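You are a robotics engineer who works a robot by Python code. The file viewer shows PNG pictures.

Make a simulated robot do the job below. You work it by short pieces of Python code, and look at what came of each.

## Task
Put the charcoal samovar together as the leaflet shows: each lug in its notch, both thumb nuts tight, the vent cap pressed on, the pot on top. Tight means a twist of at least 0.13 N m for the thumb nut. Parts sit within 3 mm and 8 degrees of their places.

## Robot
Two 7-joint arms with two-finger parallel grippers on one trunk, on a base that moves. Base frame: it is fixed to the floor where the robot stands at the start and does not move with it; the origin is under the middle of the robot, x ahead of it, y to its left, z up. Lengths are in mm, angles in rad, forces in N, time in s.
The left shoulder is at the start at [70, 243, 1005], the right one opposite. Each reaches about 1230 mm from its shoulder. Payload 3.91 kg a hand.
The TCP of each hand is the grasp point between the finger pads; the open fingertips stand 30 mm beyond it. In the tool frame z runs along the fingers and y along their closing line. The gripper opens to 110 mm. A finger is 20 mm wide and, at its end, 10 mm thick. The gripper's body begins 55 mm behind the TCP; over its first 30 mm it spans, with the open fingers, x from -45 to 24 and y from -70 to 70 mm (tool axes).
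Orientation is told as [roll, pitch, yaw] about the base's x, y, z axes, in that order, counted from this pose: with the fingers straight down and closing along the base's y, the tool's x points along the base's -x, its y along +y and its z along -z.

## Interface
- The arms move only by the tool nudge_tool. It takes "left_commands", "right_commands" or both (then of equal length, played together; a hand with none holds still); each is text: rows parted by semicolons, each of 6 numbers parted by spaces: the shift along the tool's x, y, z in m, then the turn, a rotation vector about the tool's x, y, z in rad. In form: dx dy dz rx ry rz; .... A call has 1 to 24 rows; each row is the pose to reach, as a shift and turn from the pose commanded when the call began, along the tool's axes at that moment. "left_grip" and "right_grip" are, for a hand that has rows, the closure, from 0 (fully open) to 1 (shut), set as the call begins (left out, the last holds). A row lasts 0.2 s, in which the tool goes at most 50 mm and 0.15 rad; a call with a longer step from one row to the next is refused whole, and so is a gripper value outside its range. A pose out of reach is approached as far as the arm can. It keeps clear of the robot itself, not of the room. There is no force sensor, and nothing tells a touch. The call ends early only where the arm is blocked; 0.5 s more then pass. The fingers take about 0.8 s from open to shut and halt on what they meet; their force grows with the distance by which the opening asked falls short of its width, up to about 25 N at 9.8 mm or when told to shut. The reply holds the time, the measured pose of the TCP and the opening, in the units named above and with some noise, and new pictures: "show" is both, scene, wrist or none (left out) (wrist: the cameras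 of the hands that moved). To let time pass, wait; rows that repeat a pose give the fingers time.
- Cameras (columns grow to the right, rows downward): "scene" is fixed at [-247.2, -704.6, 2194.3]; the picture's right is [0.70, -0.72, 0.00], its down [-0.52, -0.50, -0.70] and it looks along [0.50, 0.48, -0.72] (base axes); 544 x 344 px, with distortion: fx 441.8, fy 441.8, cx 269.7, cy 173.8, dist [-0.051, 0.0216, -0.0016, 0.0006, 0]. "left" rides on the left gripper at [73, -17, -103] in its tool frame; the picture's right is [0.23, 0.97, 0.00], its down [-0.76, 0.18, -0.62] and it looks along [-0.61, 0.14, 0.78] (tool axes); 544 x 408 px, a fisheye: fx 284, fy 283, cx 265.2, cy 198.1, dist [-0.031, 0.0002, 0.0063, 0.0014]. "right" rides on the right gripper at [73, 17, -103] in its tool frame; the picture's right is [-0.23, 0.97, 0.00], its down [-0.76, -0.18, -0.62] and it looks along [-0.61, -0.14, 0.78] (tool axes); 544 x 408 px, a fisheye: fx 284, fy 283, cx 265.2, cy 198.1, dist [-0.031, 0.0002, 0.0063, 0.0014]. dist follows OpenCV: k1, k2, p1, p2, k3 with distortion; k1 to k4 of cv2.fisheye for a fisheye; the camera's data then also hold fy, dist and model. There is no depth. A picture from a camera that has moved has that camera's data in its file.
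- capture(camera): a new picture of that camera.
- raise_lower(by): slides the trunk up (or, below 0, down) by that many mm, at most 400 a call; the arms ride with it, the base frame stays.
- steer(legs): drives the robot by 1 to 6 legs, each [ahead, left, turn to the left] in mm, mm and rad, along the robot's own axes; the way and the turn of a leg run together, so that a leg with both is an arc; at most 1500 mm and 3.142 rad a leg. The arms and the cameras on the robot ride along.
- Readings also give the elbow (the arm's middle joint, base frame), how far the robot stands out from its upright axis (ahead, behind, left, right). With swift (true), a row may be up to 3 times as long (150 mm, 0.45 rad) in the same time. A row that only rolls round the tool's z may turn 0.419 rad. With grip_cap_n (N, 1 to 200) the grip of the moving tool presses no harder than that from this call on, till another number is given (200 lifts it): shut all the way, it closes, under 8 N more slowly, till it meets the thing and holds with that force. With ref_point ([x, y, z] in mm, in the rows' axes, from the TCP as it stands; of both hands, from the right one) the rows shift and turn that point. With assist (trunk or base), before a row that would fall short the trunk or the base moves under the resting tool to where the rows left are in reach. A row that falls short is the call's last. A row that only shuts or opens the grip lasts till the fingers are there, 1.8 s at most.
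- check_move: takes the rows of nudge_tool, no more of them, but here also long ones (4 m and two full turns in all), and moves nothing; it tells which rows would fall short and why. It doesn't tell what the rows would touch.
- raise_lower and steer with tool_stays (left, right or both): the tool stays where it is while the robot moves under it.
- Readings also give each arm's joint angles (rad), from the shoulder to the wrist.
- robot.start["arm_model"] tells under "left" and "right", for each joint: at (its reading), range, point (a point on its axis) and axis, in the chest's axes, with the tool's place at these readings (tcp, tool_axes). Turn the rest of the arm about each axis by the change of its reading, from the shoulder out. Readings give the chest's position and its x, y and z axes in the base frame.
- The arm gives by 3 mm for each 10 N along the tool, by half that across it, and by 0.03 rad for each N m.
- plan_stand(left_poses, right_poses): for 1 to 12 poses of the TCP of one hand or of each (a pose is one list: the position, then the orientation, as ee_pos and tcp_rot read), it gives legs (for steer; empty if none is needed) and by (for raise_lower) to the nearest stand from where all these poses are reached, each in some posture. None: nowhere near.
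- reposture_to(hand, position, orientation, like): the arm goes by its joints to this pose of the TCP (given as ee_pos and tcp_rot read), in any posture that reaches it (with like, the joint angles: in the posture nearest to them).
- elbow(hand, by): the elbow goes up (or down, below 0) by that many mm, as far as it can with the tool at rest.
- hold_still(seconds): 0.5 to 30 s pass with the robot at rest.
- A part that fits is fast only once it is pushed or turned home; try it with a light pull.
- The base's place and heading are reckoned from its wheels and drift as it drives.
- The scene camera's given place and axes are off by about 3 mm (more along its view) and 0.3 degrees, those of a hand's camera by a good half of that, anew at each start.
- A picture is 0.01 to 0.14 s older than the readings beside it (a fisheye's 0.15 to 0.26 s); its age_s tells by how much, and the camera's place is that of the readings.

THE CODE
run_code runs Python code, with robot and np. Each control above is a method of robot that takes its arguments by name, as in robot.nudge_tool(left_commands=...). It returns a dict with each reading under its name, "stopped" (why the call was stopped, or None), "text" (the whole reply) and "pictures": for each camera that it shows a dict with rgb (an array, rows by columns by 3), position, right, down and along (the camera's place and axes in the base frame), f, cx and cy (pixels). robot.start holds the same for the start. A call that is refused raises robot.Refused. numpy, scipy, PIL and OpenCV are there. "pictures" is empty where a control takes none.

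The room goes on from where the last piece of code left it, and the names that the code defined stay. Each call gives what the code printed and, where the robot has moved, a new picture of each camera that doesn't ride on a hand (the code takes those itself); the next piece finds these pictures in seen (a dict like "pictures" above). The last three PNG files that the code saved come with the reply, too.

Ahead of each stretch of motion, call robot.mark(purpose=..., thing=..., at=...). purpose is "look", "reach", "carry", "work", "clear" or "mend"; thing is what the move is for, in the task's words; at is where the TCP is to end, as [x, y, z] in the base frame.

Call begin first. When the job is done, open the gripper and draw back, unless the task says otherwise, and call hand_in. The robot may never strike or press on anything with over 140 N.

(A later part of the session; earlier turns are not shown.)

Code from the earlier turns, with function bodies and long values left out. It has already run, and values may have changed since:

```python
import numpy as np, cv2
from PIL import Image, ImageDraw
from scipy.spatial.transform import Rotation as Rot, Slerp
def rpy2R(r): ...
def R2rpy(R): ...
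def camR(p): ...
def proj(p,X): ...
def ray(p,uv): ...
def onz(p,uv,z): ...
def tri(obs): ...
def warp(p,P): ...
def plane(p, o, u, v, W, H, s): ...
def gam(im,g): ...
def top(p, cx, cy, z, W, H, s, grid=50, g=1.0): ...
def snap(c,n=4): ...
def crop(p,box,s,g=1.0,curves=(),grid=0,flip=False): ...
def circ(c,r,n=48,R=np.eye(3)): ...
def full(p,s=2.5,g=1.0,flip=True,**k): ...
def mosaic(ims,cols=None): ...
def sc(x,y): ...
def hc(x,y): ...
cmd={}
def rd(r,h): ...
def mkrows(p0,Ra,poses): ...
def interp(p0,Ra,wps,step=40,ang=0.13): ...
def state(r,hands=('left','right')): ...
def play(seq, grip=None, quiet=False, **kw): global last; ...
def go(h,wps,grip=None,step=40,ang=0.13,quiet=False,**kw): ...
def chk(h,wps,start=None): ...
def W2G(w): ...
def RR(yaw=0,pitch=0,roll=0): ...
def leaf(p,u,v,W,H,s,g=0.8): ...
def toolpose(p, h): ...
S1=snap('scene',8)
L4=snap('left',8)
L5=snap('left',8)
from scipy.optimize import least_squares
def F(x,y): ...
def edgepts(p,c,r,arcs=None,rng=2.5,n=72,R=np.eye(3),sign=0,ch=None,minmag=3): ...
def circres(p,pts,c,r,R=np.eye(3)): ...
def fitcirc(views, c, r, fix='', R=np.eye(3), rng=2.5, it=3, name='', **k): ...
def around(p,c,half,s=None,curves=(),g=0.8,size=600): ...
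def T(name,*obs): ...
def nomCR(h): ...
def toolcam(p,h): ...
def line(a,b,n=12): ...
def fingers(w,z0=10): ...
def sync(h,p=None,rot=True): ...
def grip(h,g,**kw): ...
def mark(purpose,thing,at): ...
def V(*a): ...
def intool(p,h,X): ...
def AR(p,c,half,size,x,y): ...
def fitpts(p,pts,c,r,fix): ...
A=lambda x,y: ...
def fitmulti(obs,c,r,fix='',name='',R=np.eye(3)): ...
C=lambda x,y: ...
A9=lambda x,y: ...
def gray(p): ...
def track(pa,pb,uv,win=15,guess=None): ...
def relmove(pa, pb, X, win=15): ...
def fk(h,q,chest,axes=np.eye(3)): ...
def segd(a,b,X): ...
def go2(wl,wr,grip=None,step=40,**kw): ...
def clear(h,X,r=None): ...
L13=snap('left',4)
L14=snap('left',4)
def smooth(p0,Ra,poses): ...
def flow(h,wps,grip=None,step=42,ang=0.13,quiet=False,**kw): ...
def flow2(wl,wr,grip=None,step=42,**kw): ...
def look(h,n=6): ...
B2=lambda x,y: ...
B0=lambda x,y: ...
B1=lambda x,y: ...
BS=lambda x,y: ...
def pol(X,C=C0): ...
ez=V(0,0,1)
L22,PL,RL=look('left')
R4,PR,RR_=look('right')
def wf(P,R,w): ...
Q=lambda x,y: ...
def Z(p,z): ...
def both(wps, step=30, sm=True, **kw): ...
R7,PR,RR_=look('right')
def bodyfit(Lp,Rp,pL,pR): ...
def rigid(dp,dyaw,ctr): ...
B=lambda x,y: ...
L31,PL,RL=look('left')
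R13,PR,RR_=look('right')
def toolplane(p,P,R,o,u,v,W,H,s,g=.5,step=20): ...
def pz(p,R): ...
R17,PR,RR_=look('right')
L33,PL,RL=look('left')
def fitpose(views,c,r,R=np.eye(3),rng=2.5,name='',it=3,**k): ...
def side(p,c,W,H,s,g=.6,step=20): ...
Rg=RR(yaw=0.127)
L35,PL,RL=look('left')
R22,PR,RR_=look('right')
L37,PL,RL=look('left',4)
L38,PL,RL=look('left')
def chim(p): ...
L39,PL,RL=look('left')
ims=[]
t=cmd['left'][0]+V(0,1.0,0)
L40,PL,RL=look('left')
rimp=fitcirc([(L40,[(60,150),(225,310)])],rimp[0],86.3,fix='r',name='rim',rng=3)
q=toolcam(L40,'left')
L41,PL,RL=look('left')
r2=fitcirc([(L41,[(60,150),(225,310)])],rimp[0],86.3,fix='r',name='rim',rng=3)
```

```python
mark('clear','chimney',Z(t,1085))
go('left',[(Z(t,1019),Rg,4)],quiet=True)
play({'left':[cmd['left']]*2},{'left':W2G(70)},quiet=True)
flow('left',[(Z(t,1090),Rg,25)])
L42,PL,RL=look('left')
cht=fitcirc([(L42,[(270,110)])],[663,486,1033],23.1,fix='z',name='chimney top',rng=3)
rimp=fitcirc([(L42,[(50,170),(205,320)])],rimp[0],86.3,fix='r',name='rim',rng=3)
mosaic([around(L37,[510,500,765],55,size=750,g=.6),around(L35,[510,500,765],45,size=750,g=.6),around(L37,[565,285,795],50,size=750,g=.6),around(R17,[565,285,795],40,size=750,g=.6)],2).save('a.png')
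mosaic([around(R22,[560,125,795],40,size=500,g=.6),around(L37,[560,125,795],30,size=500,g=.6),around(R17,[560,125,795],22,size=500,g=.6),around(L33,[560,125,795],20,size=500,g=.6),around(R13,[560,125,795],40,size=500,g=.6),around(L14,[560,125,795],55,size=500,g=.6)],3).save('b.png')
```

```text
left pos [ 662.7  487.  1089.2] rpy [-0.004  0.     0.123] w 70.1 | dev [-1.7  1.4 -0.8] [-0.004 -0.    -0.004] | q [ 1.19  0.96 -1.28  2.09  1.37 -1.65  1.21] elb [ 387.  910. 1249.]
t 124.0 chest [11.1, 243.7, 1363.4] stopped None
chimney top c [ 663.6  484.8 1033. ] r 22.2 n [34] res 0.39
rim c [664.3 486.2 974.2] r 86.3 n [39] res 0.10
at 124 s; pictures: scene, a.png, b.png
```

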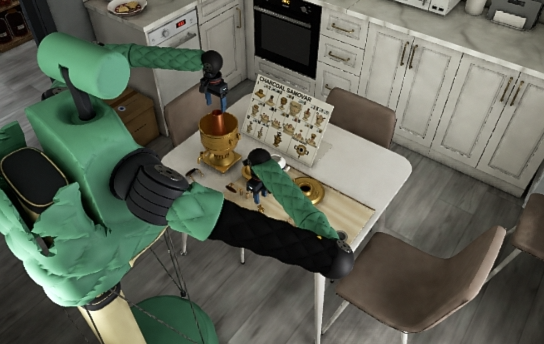

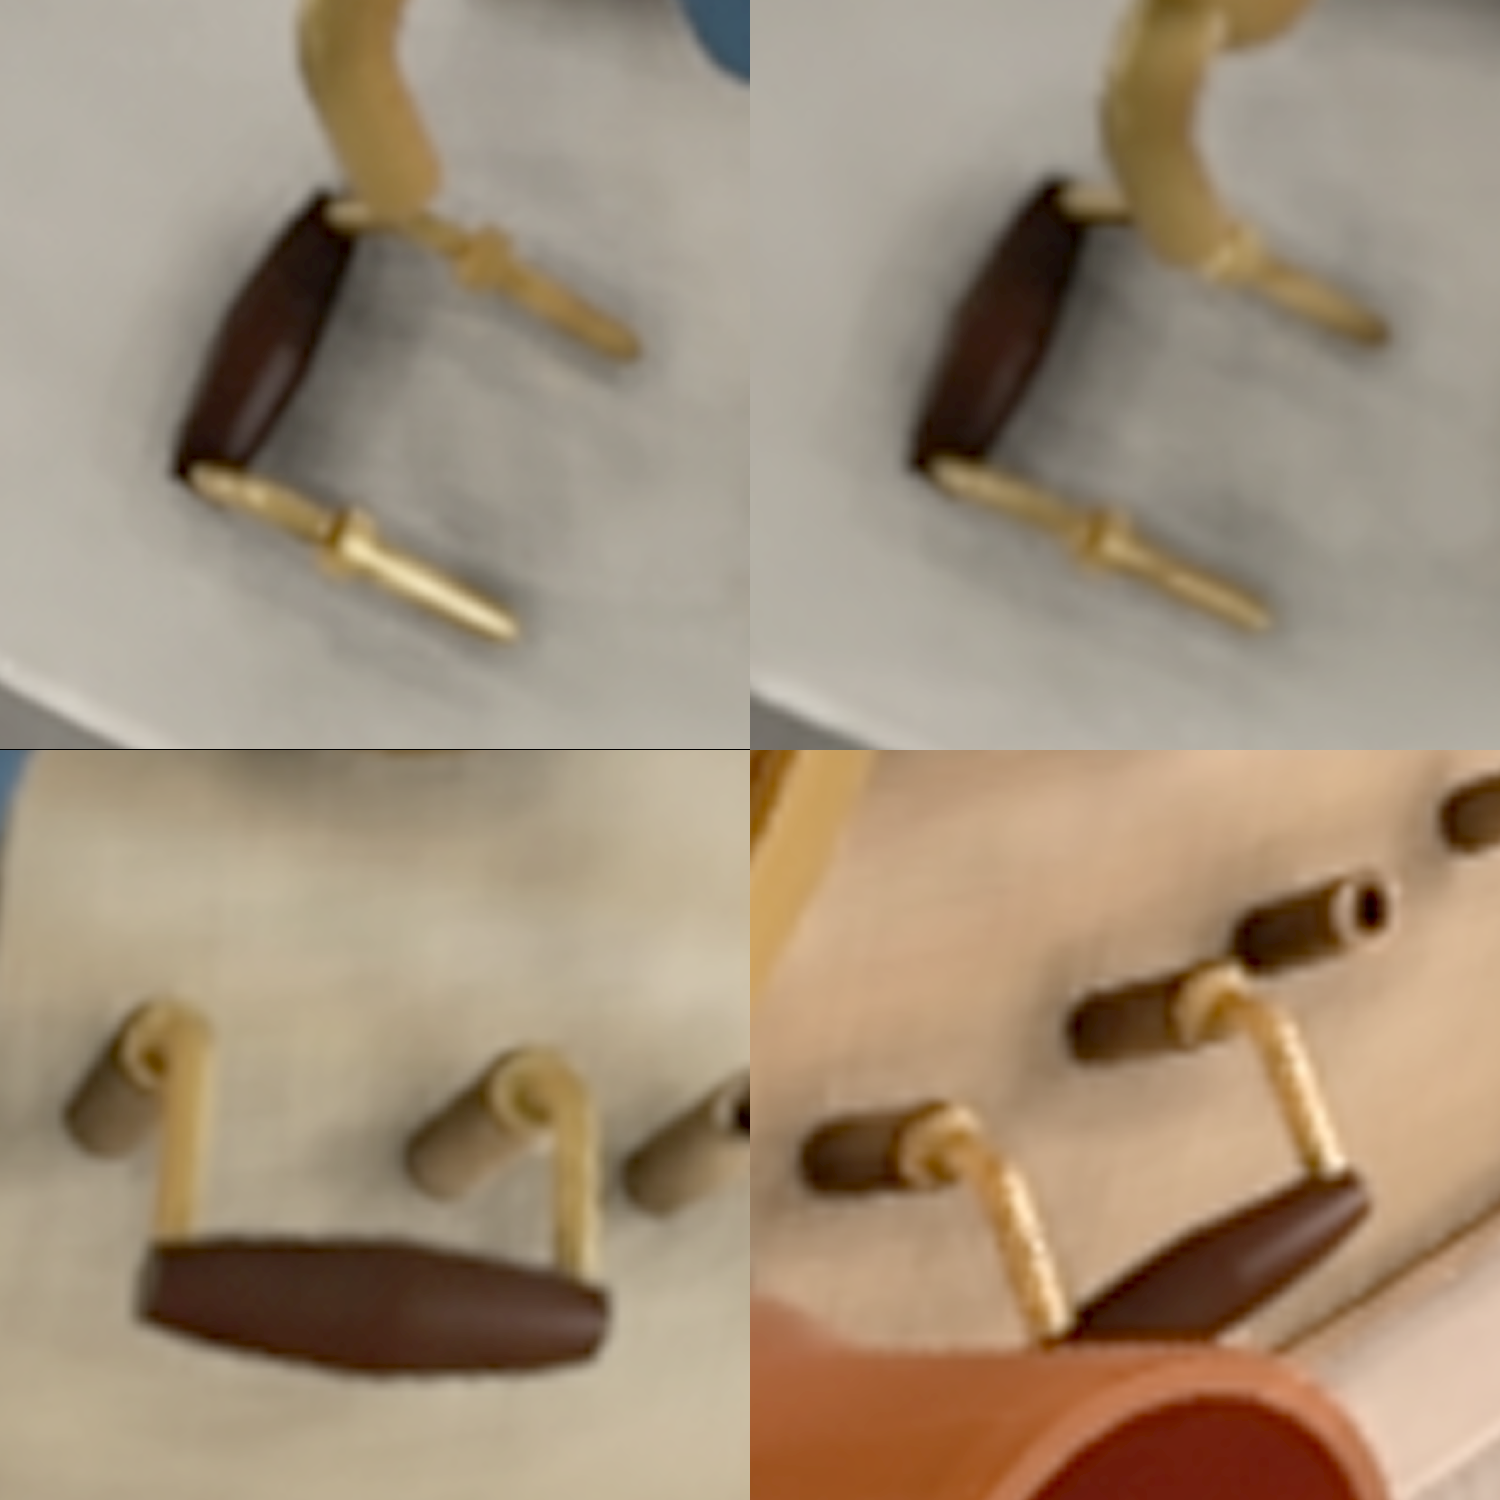

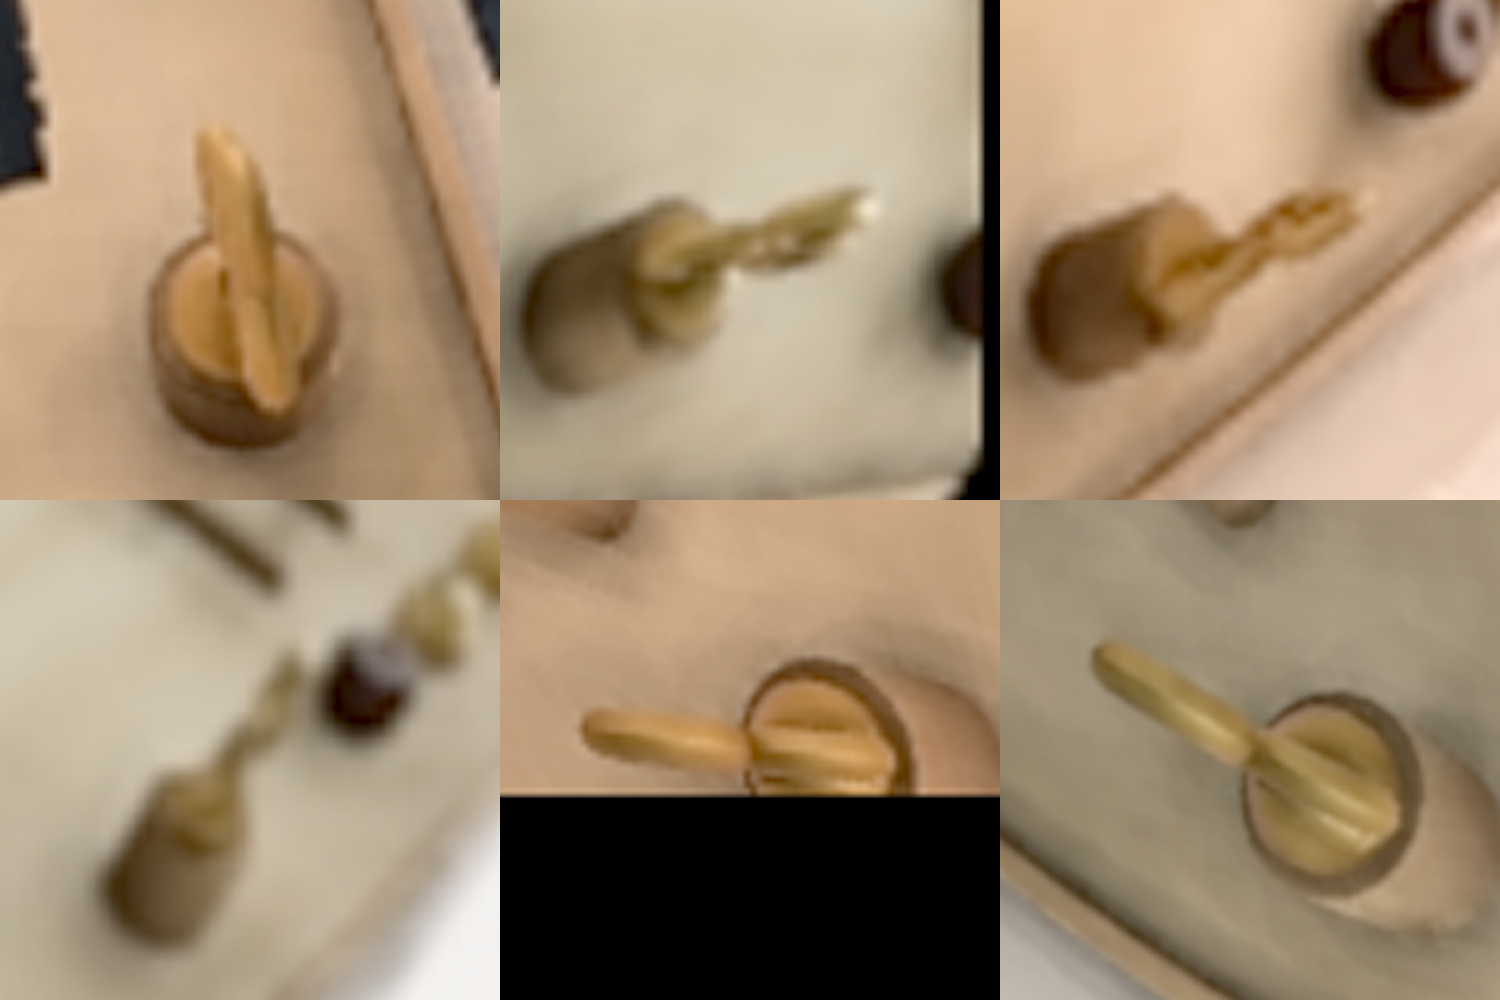

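```python
kd=fitcirc([L5,L13,L14,R13],[560,129,777],8.6,name='key disc old',rng=2.5,sign=-1)
kd2=fitcirc([(R22,[(110,260),(300,80)])],kd[0]+[0,-3,0],kd[1],fix='z',name='key disc now',rng=4,sign=-1)
ey=V(-np.sin(.127),np.cos(.127),0); ex=V(np.cos(.127),np.sin(.127),0)
def keyplane(p,c):
    im=Image.fromarray(gam(plane(p,Z(c,795),-ey,[0,0,-1],70,80,7),.6)); d=ImageDraw.Draw(im)
    for z in range(760,836,10):
        d.text((2,(835-z)*7-5),str(z),fill=(0,255,255))
        for a in range(-30,31,10): d.ellipse([(a+35)*7-1,(835-z)*7-1,(a+35)*7+1,(835-z)*7+1],fill=(0,255,255))
    return im
mosaic([keyplane(S1,kd[0]),keyplane(R17,kd2[0]),keyplane(L37,kd2[0]),keyplane(L31,kd[0]),keyplane(R7,kd[0]),keyplane(L22,kd[0])],3).save('a.png')
a37=lambda x,y:AR(L37,[510,500,765],55,750,x,y); a35=lambda x,y:AR(L35,[510,500,765],45,750,x-750,y)
k31=lambda x,y:AR(L31,[510,500,765],40,700,x,y); k4=lambda x,y:AR(L4,[510,500,765],40,700,x-700,y)
def shifted(p,d): q=dict(p); q['position']=p['position']+np.asarray(d,float); return q
L31s=shifted(L31,[0.5,-4,0]); L4s=shifted(L4,[0.5,-4,0]); L5s=shifted(L5,[0.5,-4,0])
H2={}
H2['tipN']=T('tip near',(L37,a37(512,631)),(L35,a35(1266,622)),(L31s,k31(547,436)),(L4s,k4(1195,571)))
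H2['tipF']=T('tip far',(L37,a37(634,349)),(L35,a35(1383,332)),(L31s,k31(392,206)))
H2['colN']=T('collar near',(L37,a37(349,542)),(L35,a35(1102,540)),(L31s,k31(475,445)),(L4s,k4(1022,513)))
H2['colF']=T('collar far',(L37,a37(484,260)),(L35,a35(1235,257)),(L31s,k31(308,204)))
H2['barN']=T('bar near',(L37,a37(199,477)),(L35,a35(940,467)),(L31s,k31(260,590)),(L4s,k4(895,457)))
H2['barF']=T('bar far',(L37,a37(338,207)),(L35,a35(1070,198)),(L31s,k31(90,313)))
b37=lambda x,y:AR(L37,[565,285,795],50,750,x,y-750); b17=lambda x,y:AR(R17,[565,285,795],40,750,x-750,y-750); b5=lambda x,y:AR(L5,[570,285,790],50,700,x-700,y-700)
H1={}
H1['colL']=T('h1 collar L',(L37,b37(158,1045)),(R17,b17(940,1143)),(L5s,b5(925,958)))
H1['colR']=T('h1 collar R',(L37,b37(530,1088)),(R17,b17(1215,1003)),(L5s,b5(1195,1080)))
H1['elL']=T('h1 elbow L',(L37,b37(185,1028)),(R17,b17(980,1150)),(L5s,b5(855,948)))
H1['elR']=T('h1 elbow R',(L37,b37(566,1080)),(R17,b17(1268,1012)),(L5s,b5(1115,1072)))
H1['barL']=T('h1 bar L',(L37,b37(145,1283)),(L5s,b5(708,1118)))
H1['barR']=T('h1 bar R',(L37,b37(605,1325)),(R17,b17(1362,1190)),(L5s,b5(1012,1305)))
```

```text
key disc old c [559.5 128.9 776.1] r 9.5 n [59, 61, 56, 39] res 0.28
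key disc now c [560.7 125.2 776.1] r 9.4 n [54] res 0.19
tip near [485.6 467.6 748.9] [(0.1, 0.7), (-0.3, 0.0), (-0.3, -0.5), (0.1, 0.0)]
tip far [535.6 470.4 750.6] [(0.2, 0.8), (-0.3, -0.5), (-0.0, -0.1)]
collar near [484.7 488.5 770. ] [(0.3, 0.7), (-0.4, -0.2), (-0.5, -0.6), (0.0, 0.4)]
collar far [534.4 491.2 769. ] [(-0.1, 0.6), (-0.1, 0.2), (-0.4, -0.6)]
bar near [481.8 524.1 755.8] [(0.0, 0.1), (0.2, -0.9), (0.1, 0.3), (-0.0, 0.5)]
bar far [534.5 526.8 755.9] [(0.0, 0.4), (-0.2, 0.6), (-0.5, -0.8)]
h1 collar L [571.  311.8 788.1] [(-1.0, -0.1), (0.7, -0.1), (0.3, 0.0)]
h1 collar R [577.5 261.3 787.4] [(-0.8, -0.7), (0.6, 0.3), (0.5, 0.3)]
h1 elbow L [567.9 311.7 799.7] [(-0.1, -1.3), (0.0, -1.0), (-1.0, 2.3)]
h1 elbow R [573.2 261.6 800.4] [(-0.7, -1.4), (0.5, -0.5), (-0.4, 2.1)]
h1 bar L [535.5 310.5 806.1] [(-0.0, 0.1), (0.0, -0.1)]
h1 bar R [543.  253.3 804.4] [(-0.4, -0.4), (0.2, -0.2), (-0.1, 0.7)]
at 124 s; pictures: a.png
```

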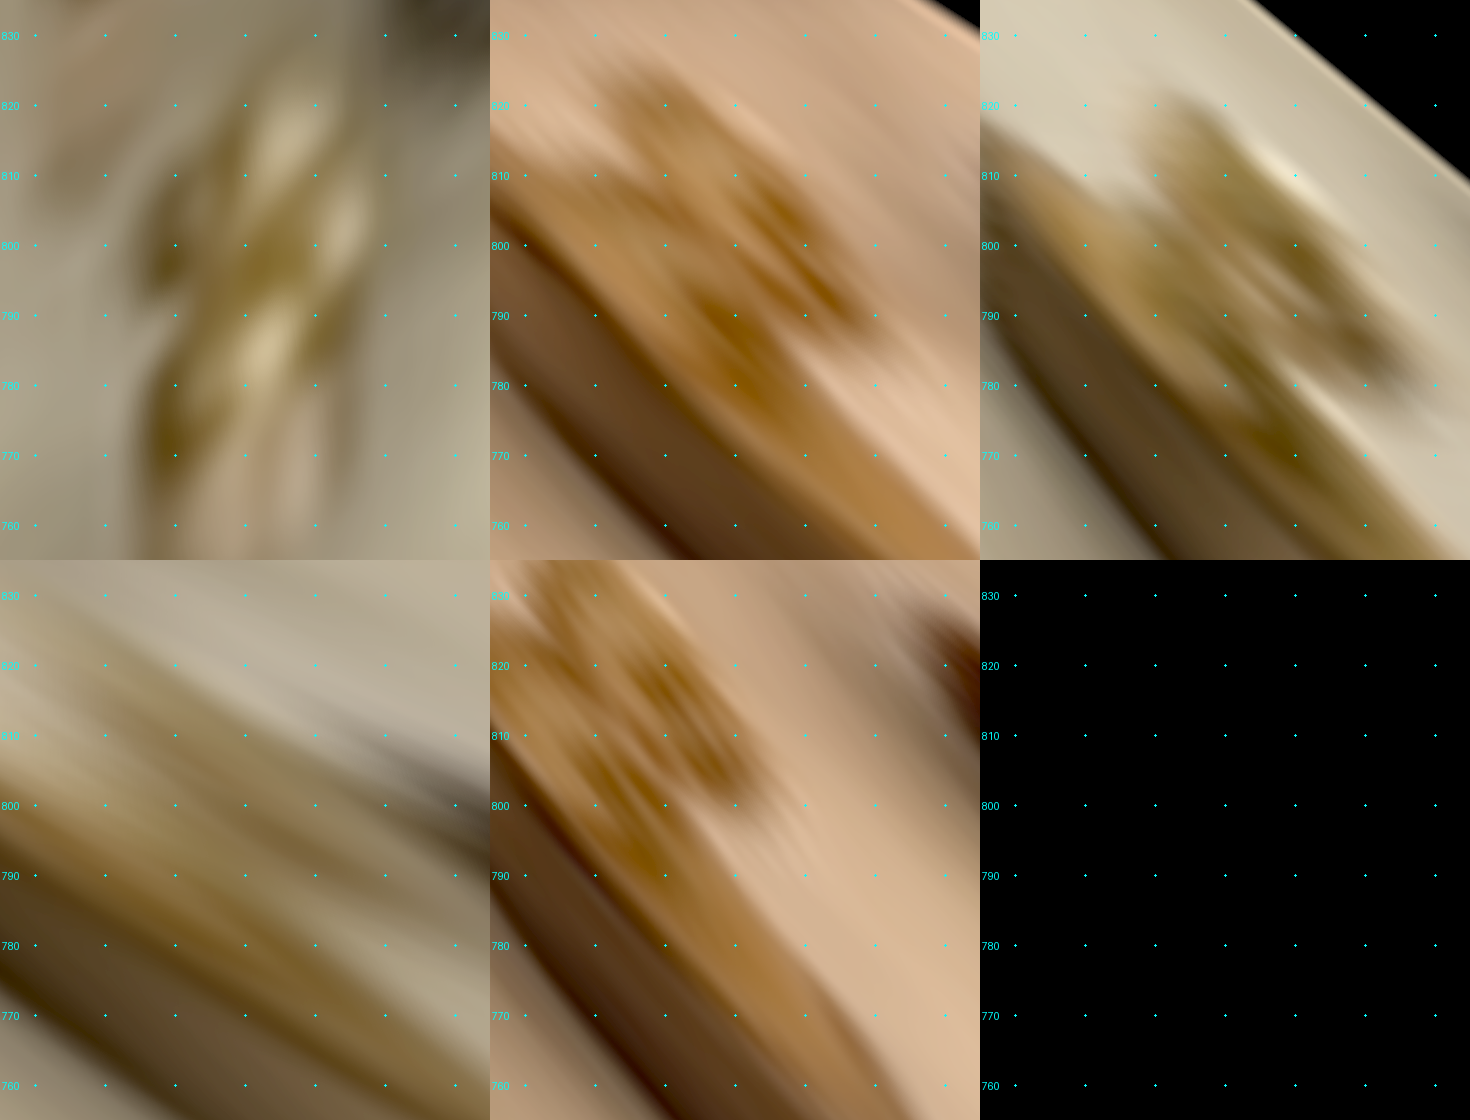

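```python
yw=0.054
hx=V(np.cos(yw),np.sin(yw),0); hy=V(-np.sin(yw),np.cos(yw),0)
Rh=RR(yaw=yw-np.pi/2,pitch=-np.radians(37))
G2=(H2['colN']+H2['colF'])/2+hy*22.3-ez*2.4
tg=G2-Rh@V(0,0.8,18)
pre=tg-Rh@V(0,0,55)
Rput=RR(yaw=0.127-np.pi/2,pitch=np.radians(10))
print(G2,tg,pre)
w=[(V(610,630,1075),RR(yaw=-0.7,pitch=-0.3)),(V(520,625,930),Rh),(pre,Rh)]
chk('left',w+[(tg,Rh),(V(520,620,900),Rh),(V(600,640,1020),Rput),(V(650,592,985),Rput)])
mark('reach','handle',tg)
flow('left',[(*w[0],32),(*w[1],32),(*w[2],25)],grip=W2G(72))
robot.hold_still(seconds=0.5)
L43,PL,RL=look('left')
full(L43,g=.7,curves=[np.array(list(H2.values()))]).save('a.png')
```

```text
[508.31983755 512.12550887 767.08433482] [506.93632371 522.89921009 781.459774  ] [505.14980164 555.95078854 825.38472705]
every row is in reach
left pos [506.  555.7 825.1] rpy [ 0.    -0.645 -1.516] w 71.7 | dev [ 0.9 -0.3 -0.3] [0.001 0.    0.001] | q [ 0.75  1.27 -1.47  2.06  1.6  -0.64 -1.02] elb [ 200.  992. 1226.]
t 128.6 chest [9.8, 244.4, 1364.2] stopped None
at 129 s; pictures: scene, a.png
```

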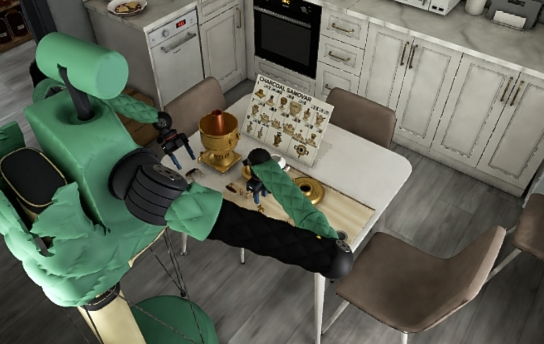

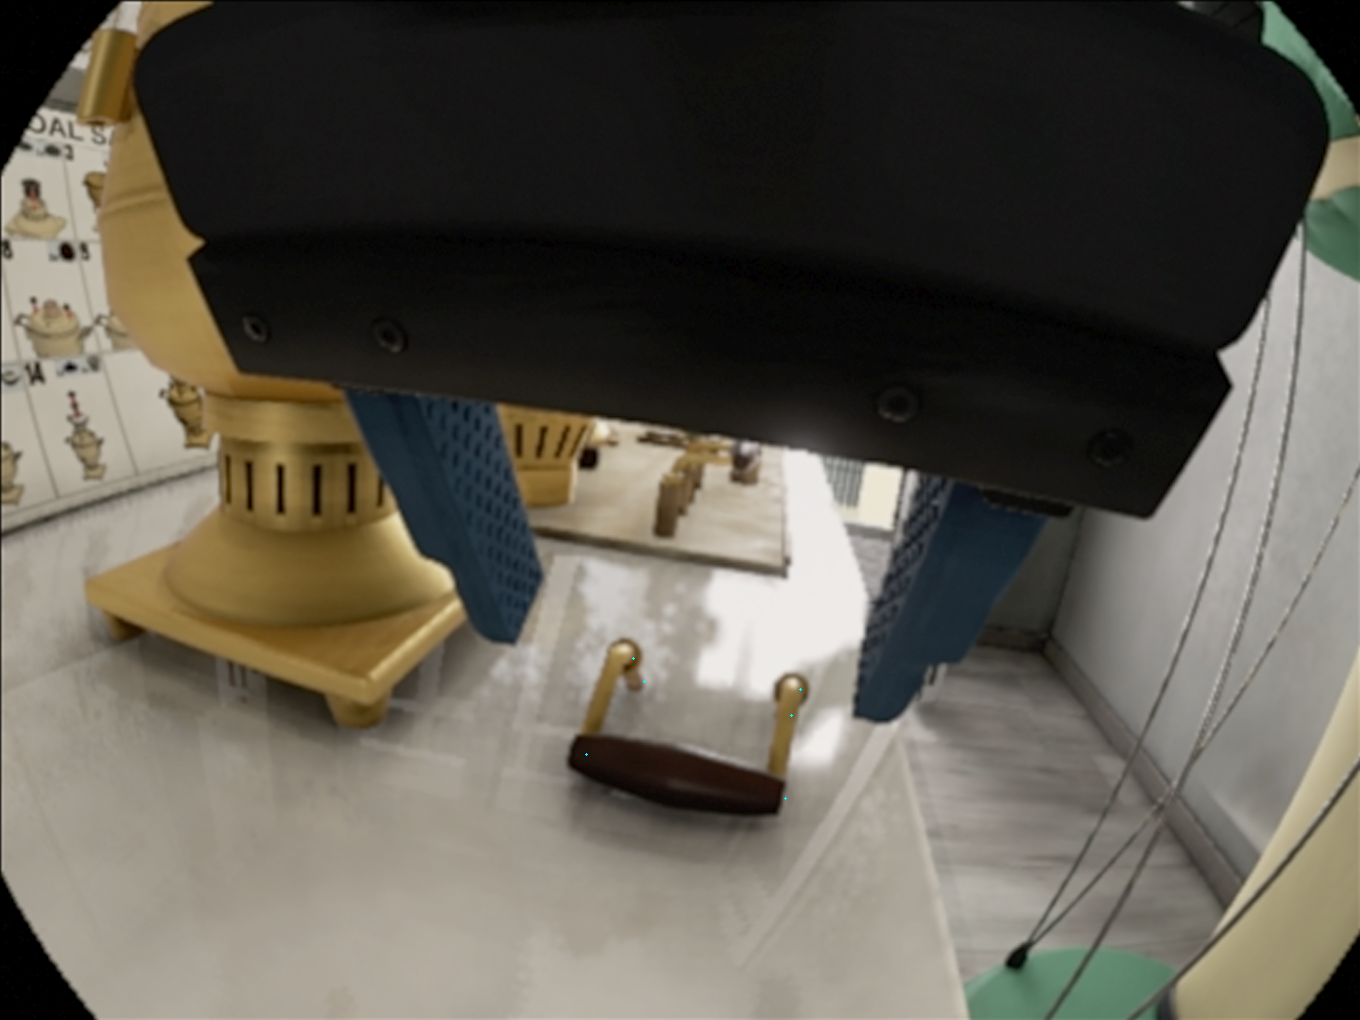

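```python
ot=intool(L43,'left',G2); print(ot)
tg=cmd['left'][0]+Rh@V(ot[0],ot[1]+2.6-0.8,ot[2]-18)
flow('left',[(tg-Rh@V(0,0,12),Rh,16),(tg,Rh,6)])
L44,PL,RL=look('left')
HM={'colN':V(-25.2,0,0),'colF':V(25.2,0,0),'tipN':V(-25.2,0,-28.5),'tipF':V(25.2,0,-28.5),'barN':V(-28.8,35,17.5),'barF':V(28.8,35,17.5),'elN':V(-25.2,2.5,12.5),'elF':V(25.2,2.5,12.5)}
def hcurves(c,R):
    cs=[]
    for s in 'NF':
        cs+=[line(HM['tip'+s],HM['col'+s],6),line(HM['col'+s],HM['el'+s],3),line(HM['el'+s],HM['el'+s]*[1,0,0]+[0,35,17.5],7),circ(HM['col'+s],5,16)]
    cs.append(line(HM['barN'],HM['barF'],9))
    return [c+x@R.T for x in cs]
c2=(H2['colN']+H2['colF'])/2+hx*2.6; R2h=np.stack([hx,hy,ez],1)@Rot.from_rotvec([-np.radians(47),0,0]).as_matrix()
around(L44,G2,95,size=1100,g=.7,curves=hcurves(c2,R2h)).save('a.png')
```

```text
[ 0.88098531 -1.59313857 71.72619719]
left pos [507.5 524.5 780.2] rpy [ 0.002 -0.645 -1.516] w 71.7 | dev [ 0.4  0.1 -1.7] [ 0.001 -0.002  0.002] | q [ 0.74  1.19 -1.52  2.01  1.52 -0.59 -0.96] elb [ 227.  975. 1190.]
t 130.6 chest [9.9, 245.1, 1363.8] stopped None
at 131 s; pictures: scene, a.png
```

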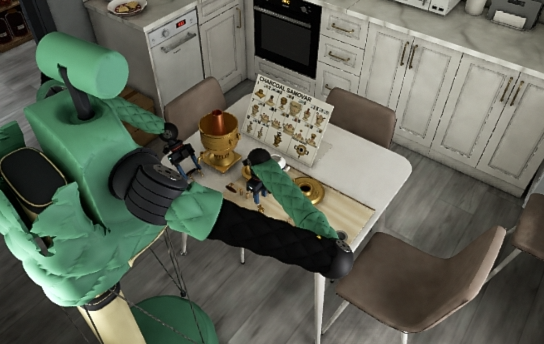

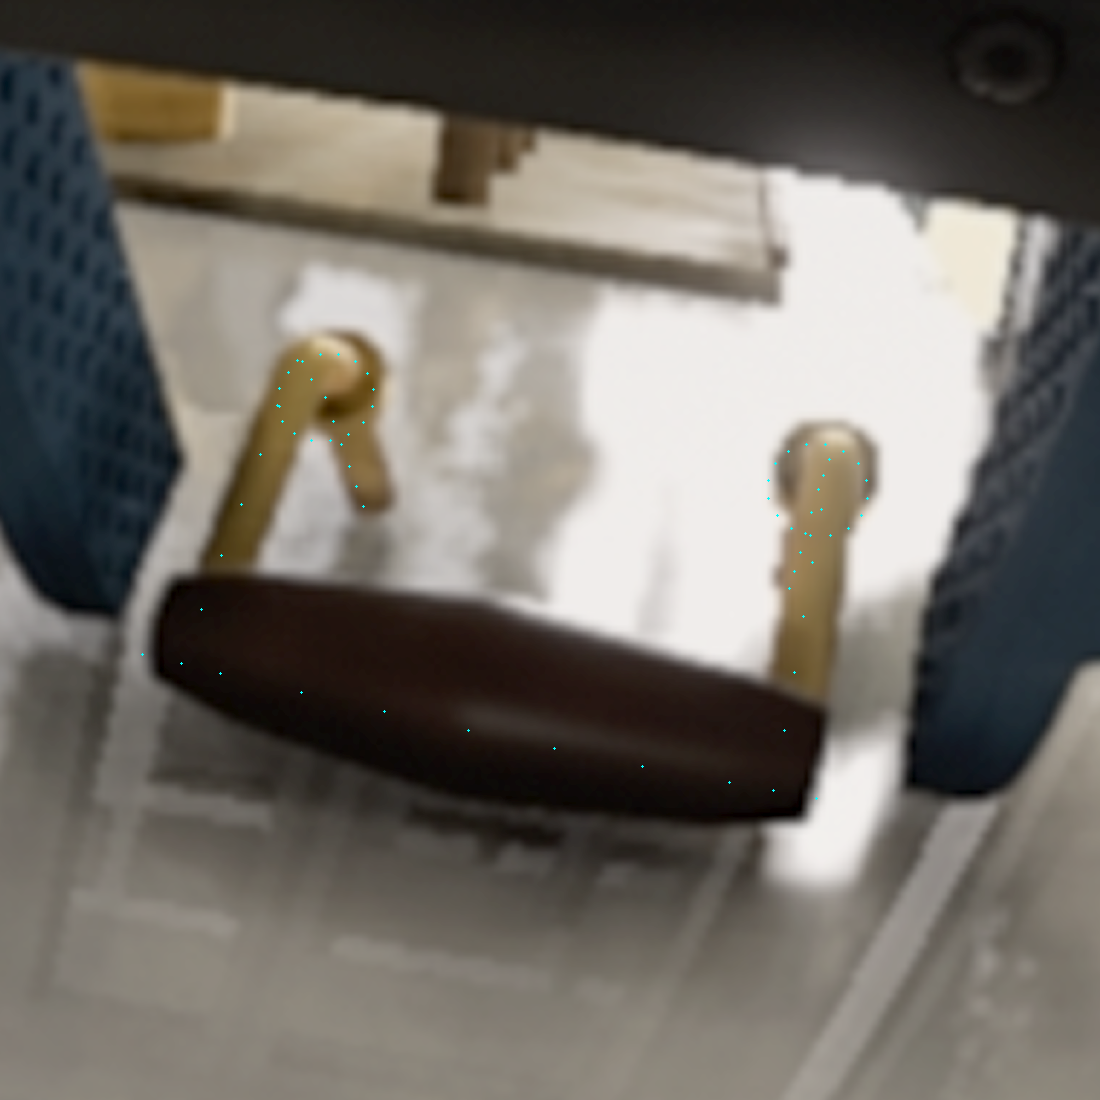

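```python
HM['barN']=V(-28,35,17.5); HM['barF']=V(28,35,17.5)
def hfit(obs,c,R,name='',prior=0.0):
    def f(x):
        Rn=Rot.from_rotvec(x[3:]).as_matrix()@R
        return np.concatenate([proj(p,x[:3]+Rn@HM[k])-uv for p,k,uv in obs]+[x[3:]*prior])
    s=least_squares(f,np.r_[c,0,0,0],x_scale=[1,1,1,.02,.02,.02]); Rn=Rot.from_rotvec(s.x[3:]).as_matrix()@R
    print(name,np.round(s.x[:3],1),'drot',np.round(s.x[3:],3),'res',np.round(s.fun[:-3],1)); return s.x[:3],Rn
B=lambda x,y:AR(L44,G2,95,1100,x,y)
c,Rn=hfit([(L44,'colF',B(334,376)),(L44,'colN',B(826,472)),(L44,'tipF',B(375,503)),(L44,'barF',B(160,627)),(L44,'barN',B(815,765))],c2,R2h)
for k in HM: print(k,np.round(intool(L44,'left',c+Rn@HM[k]),1))
```

```text
[511.6 488.8 771. ] drot [ 0.03   0.009 -0.014] res [-0.3 -1.  -0.1  0.1  0.2  0.6  0.3  0.2 -0.1  0.1]
colN [-20.3 -24.2  29.4]
colF [-20.6  26.2  30.3]
tipN [-24.5 -24.7  57.6]
tipF [-24.7  25.7  58.5]
barN [ 16.9 -26.6  17.2]
barF [16.6 29.4 18.1]
elN [-16.  -24.   17.4]
elF [-16.3  26.4  18.3]
at 131 s; pictures: none, as the robot has not moved
```

```python
grip('left',1)
L45,PL,RL=look('left')
SA=V(663.5,486,0)
Rput=RR(yaw=0.127-np.pi/2,pitch=np.radians(10))
# where the collars' middle is in the tool
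cin=intool(L44,'left',c); Rin=toolpose(L44,'left')[1].T@Rn
print(cin, Rot.from_matrix(Rput@Rin@np.stack([ex,ey,ez],1).T).as_rotvec())
hov=SA+ey*93+ez*(947+28.5+16)-Rput@cin; print(hov)
t=cmd['left'][0].copy()
mark('carry','handle',hov-[0,0,42])
flow('left',[(t+[0,4,14],Rh,7),(t+[0,60,70],Rh,25),(V(540,630,960),RR(yaw=-1.48,pitch=-0.3),30),(V(625,620,1025),Rput,30),(hov,Rput,14)])
robot.hold_still(seconds=0.5)
L46,PL,RL=look('left')
so=[SA+ey*92+ex*s*25.2+ez*947 for s in(-1,1)]
around(L46,PL+RL@V(-10,0,40),95,size=1100,g=.6,curves=hcurves(PL+RL@cin,RL@Rin)+[circ(s,3.5,12) for s in so]).save('a.png')
```

```text
left pos [507.7 524.4 780. ] rpy [-0.003 -0.647 -1.516] w 55.1 | dev [ 0.6  0.  -1.9] [-0.001  0.002 -0.001] | q [ 0.74  1.19 -1.51  2.    1.53 -0.59 -0.97] elb [ 225.  975. 1192.]
t 131.9 chest [9.9, 245.1, 1363.8] stopped None
[-20.44715254   0.97120576  29.85571276] [ 0.0259511   0.02049206 -0.00256964]
[ 648.86352107  592.959702   1024.45274817]
left pos [ 648.6  592.7 1023.7] rpy [ 1.000e-03  1.720e-01 -1.442e+00] w 55.1 | dev [-0.3 -0.3 -0.8] [-0.002 -0.001  0.002] | q [ 1.19  1.09 -1.41  2.07  1.25 -1.65 -0.47] elb [ 333.  951. 1263.]
t 136.2 chest [11.4, 243.9, 1361.3] stopped None
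at 137 s; pictures: scene, a.png
```

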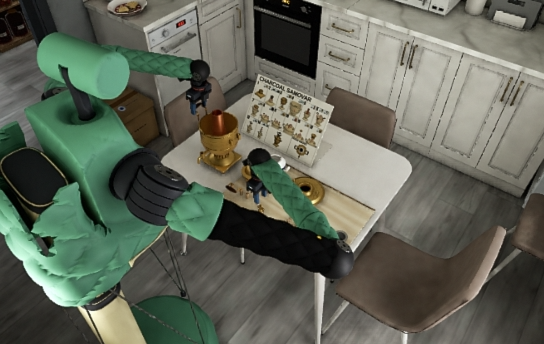

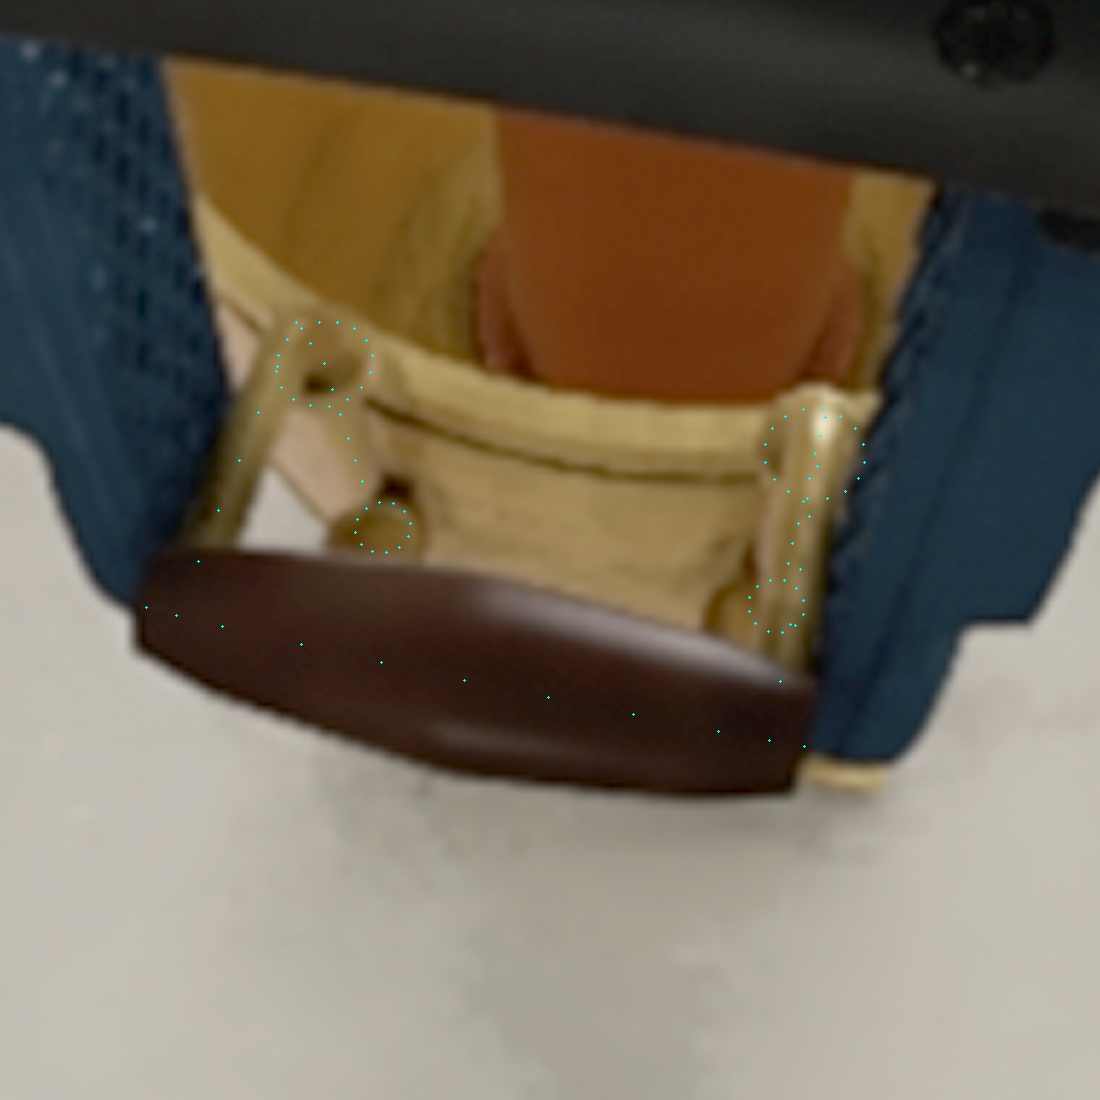

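```python
rr=fitcirc([(R4,[(15,60),(100,150),(215,330)])],[801,-115,905.5],86.3,fix='r',name='R4 rim',rng=3)
for z in (876,879,882):
    a=fitcirc([R4],onz(R4,F(744,799),z),3.6,fix='z',name='front hole',rng=1.5,sign=1); b=fitcirc([R4],onz(R4,F(702,649),z),3.3,fix='z',name='back hole',rng=1.5,sign=1)
    m=(a[0]+b[0])/2-rr[0]; print('   z',z-rr[0][2],'spacing',np.linalg.norm(a[0]-b[0]),'radial',np.hypot(m[0],m[1]),'yaw',np.arctan2(m[0],-m[1]),np.arctan2(*(b[0]-a[0])[1::-1]))
B=lambda x,y:AR(L46,PL+RL@V(-10,0,40),95,1100,x,y)
rp=fitmulti([(L46,[B(215,270),B(410,385),B(560,418),B(700,437),B(750,440)])],[663.5,486,973],86.3,'rz','rim now')
mosaic([around(L46,so[1],22,size=600,g=.5,curves=[circ(s,3.5,12) for s in so]+[circ(s,6,24) for s in so]),around(L46,so[0],22,size=600,g=.5,curves=[circ(s,3.5,12) for s in so]+[circ(s,6,24) for s in so]),around(R4,a[0],22,size=600,g=.6,curves=[circ(a[0],3.5,12),circ(a[0],6,24)]),around(L33,(so[0]+so[1])/2,25,size=600,g=.6,curves=[circ(s,3.5,12) for s in so])],2).save('a.png')
full(L46,g=.6,curves=[circ([663.5,486,973],86.3,200),circ([663.5,486,973],81,200)]).save('b.png')
```

```text
R4 rim c [ 800.5 -115.2  906.3] r 86.3 n [34] res 0.11
front hole c [ 787.5 -211.8  876. ] r 4.7 n [52] res 0.23
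back hole c [ 836.8 -204.9  876. ] r 4.4 n [49] res 0.19
   z -30.34190161992683 spacing 49.77725672721717 radial 93.90058267023645 yaw 0.12488299516360006 0.1389314661274715
front hole c [ 786.7 -211.4  879. ] r 4.5 n [59] res 0.28
back hole c [ 835.2 -204.7  879. ] r 4.3 n [49] res 0.17
   z -27.34190161992683 spacing 49.017860458847046 radial 93.42332286610768 yaw 0.11220051194533043 0.13648201260782927
front hole c [ 785.8 -211.   882. ] r 4.4 n [58] res 0.28
back hole c [ 833.6 -204.5  882. ] r 4.3 n [49] res 0.17
   z -24.34190161992683 spacing 48.22089772711144 radial 93.03216415708481 yaw 0.09943648100412256 0.13637547218124238
rim now [668.6 485.5 973.   86.3] [-0.2 -0.   1.3  0.1 -0.7]
at 137 s; pictures: a.png, b.png
```

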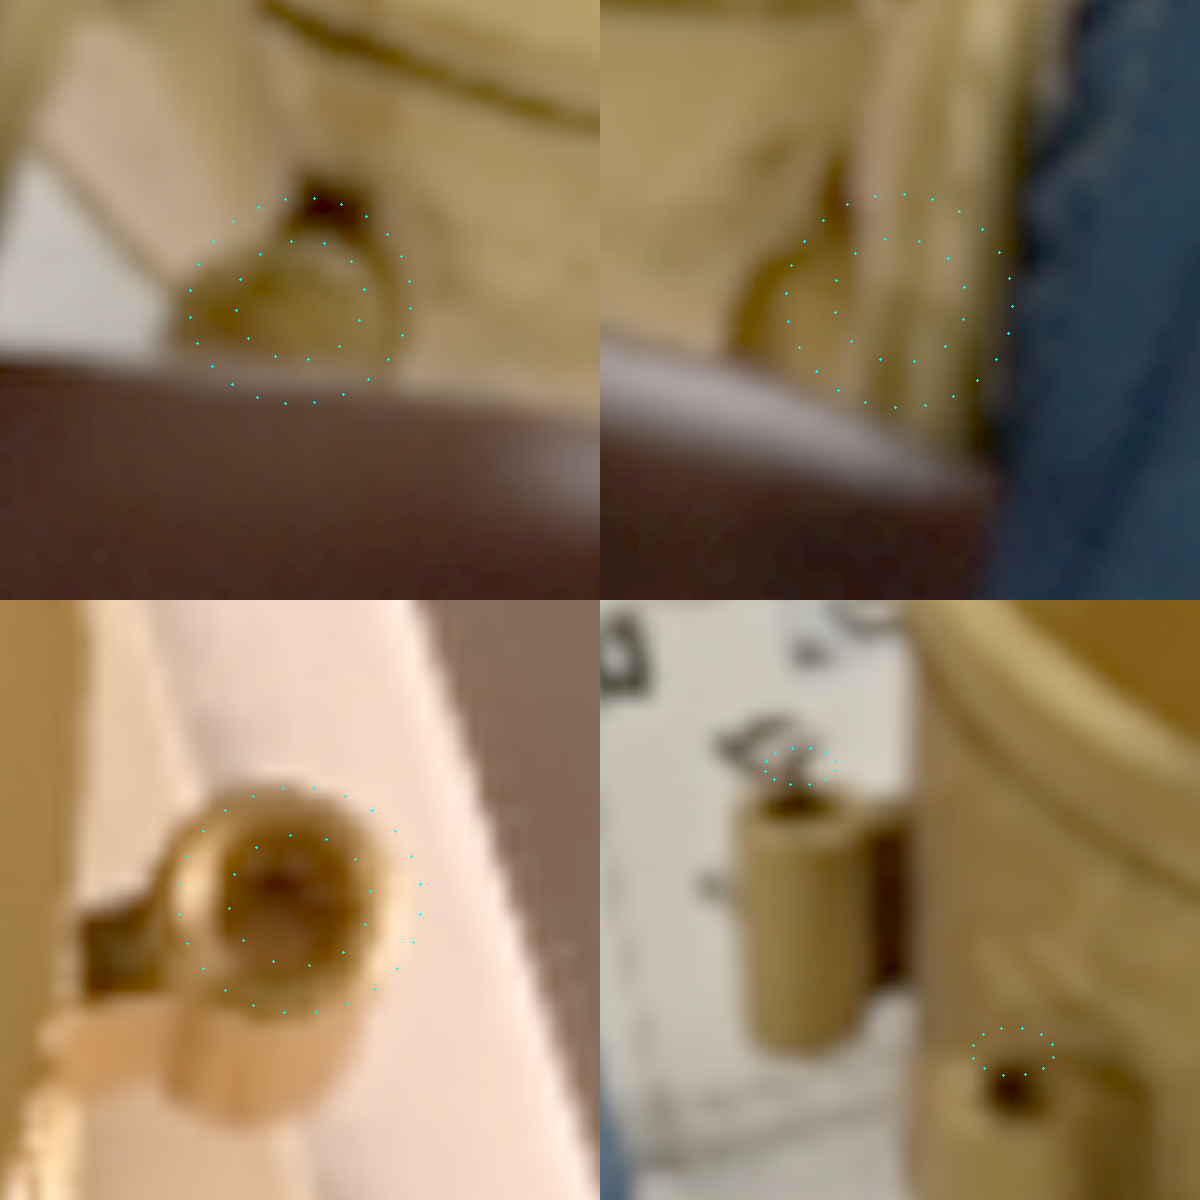

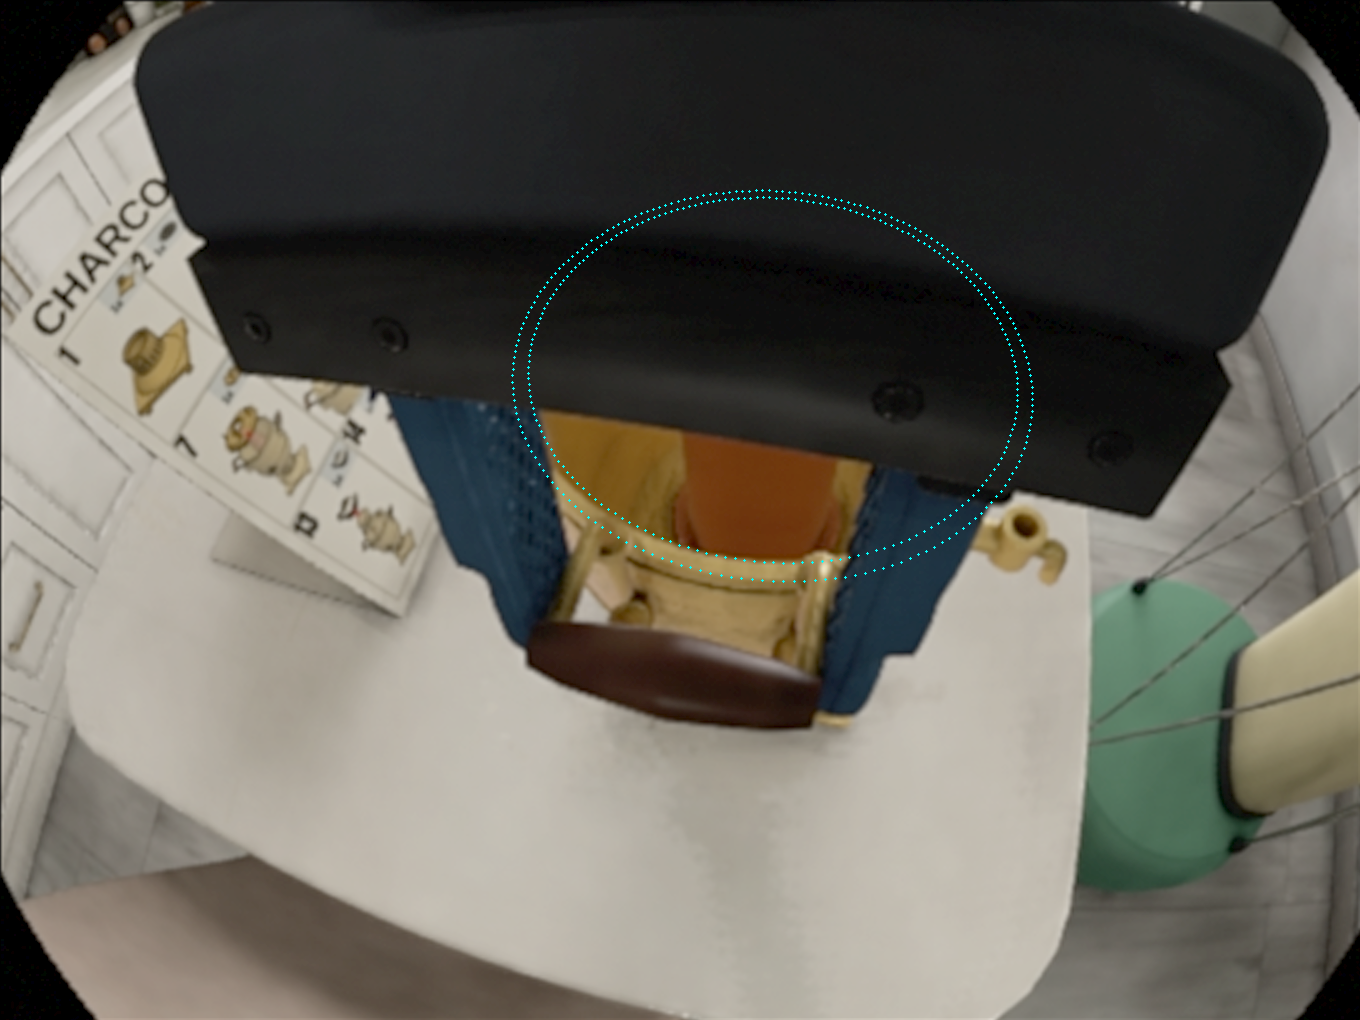

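```python
tipin=cin+Rin@V(0,0,-28.5)
tips=PL+RL@tipin; goal=SA+ey*92.4+ex*1.6+ez*947; print(tips,goal)
Rn=Rot.from_rotvec([-0.013,-0.01,0]).as_matrix()@cmd['left'][1]
def movept(h,ptool,d,Rn):
    p0,R=cmd[h]; return p0+R@ptool+d-Rn@ptool
t=movept('left',tipin,goal-tips,Rn)
go('left',[(t,Rn,5),(t,Rn)])
L47,PL,RL=look('left',8)
so=[SA+ey*92.4+ex*(1.6+s*25)+ez*942 for s in(-1,1)]
tp=[PL+RL@(cin+Rin@HM['tip'+s]) for s in 'NF']; print(np.round(tp,1),np.round(so,1))
cv=[circ(s,6.3,24) for s in so]+tp
mosaic([around(L47,so[1],22,size=600,g=.5,curves=cv),around(L47,so[0],22,size=600,g=.5,curves=cv),around(L47,so[1],22,size=600,g=.5),around(L47,so[0],22,size=600,g=.5)],2).save('a.png')
```

```text
[651.99839663 578.10861583 963.93135784] [653.3838338  577.85849542 947.        ]
left pos [ 649.7  593.7 1007.4] rpy [ 0.009  0.157 -1.441] w 55.1 | dev [0.1 0.2 0.1] [-0.003 -0.001  0.001] | q [ 1.16  1.09 -1.41  2.06  1.22 -1.61 -0.48] elb [ 330.  948. 1255.]
t 138.0 chest [11.0, 244.2, 1361.3] stopped None
[[627.9 574.7 946.3]
 [677.9 581.1 946. ]] [[628.6 574.7 942. ]
 [678.2 581.  942. ]]
at 138 s; pictures: scene, a.png
```

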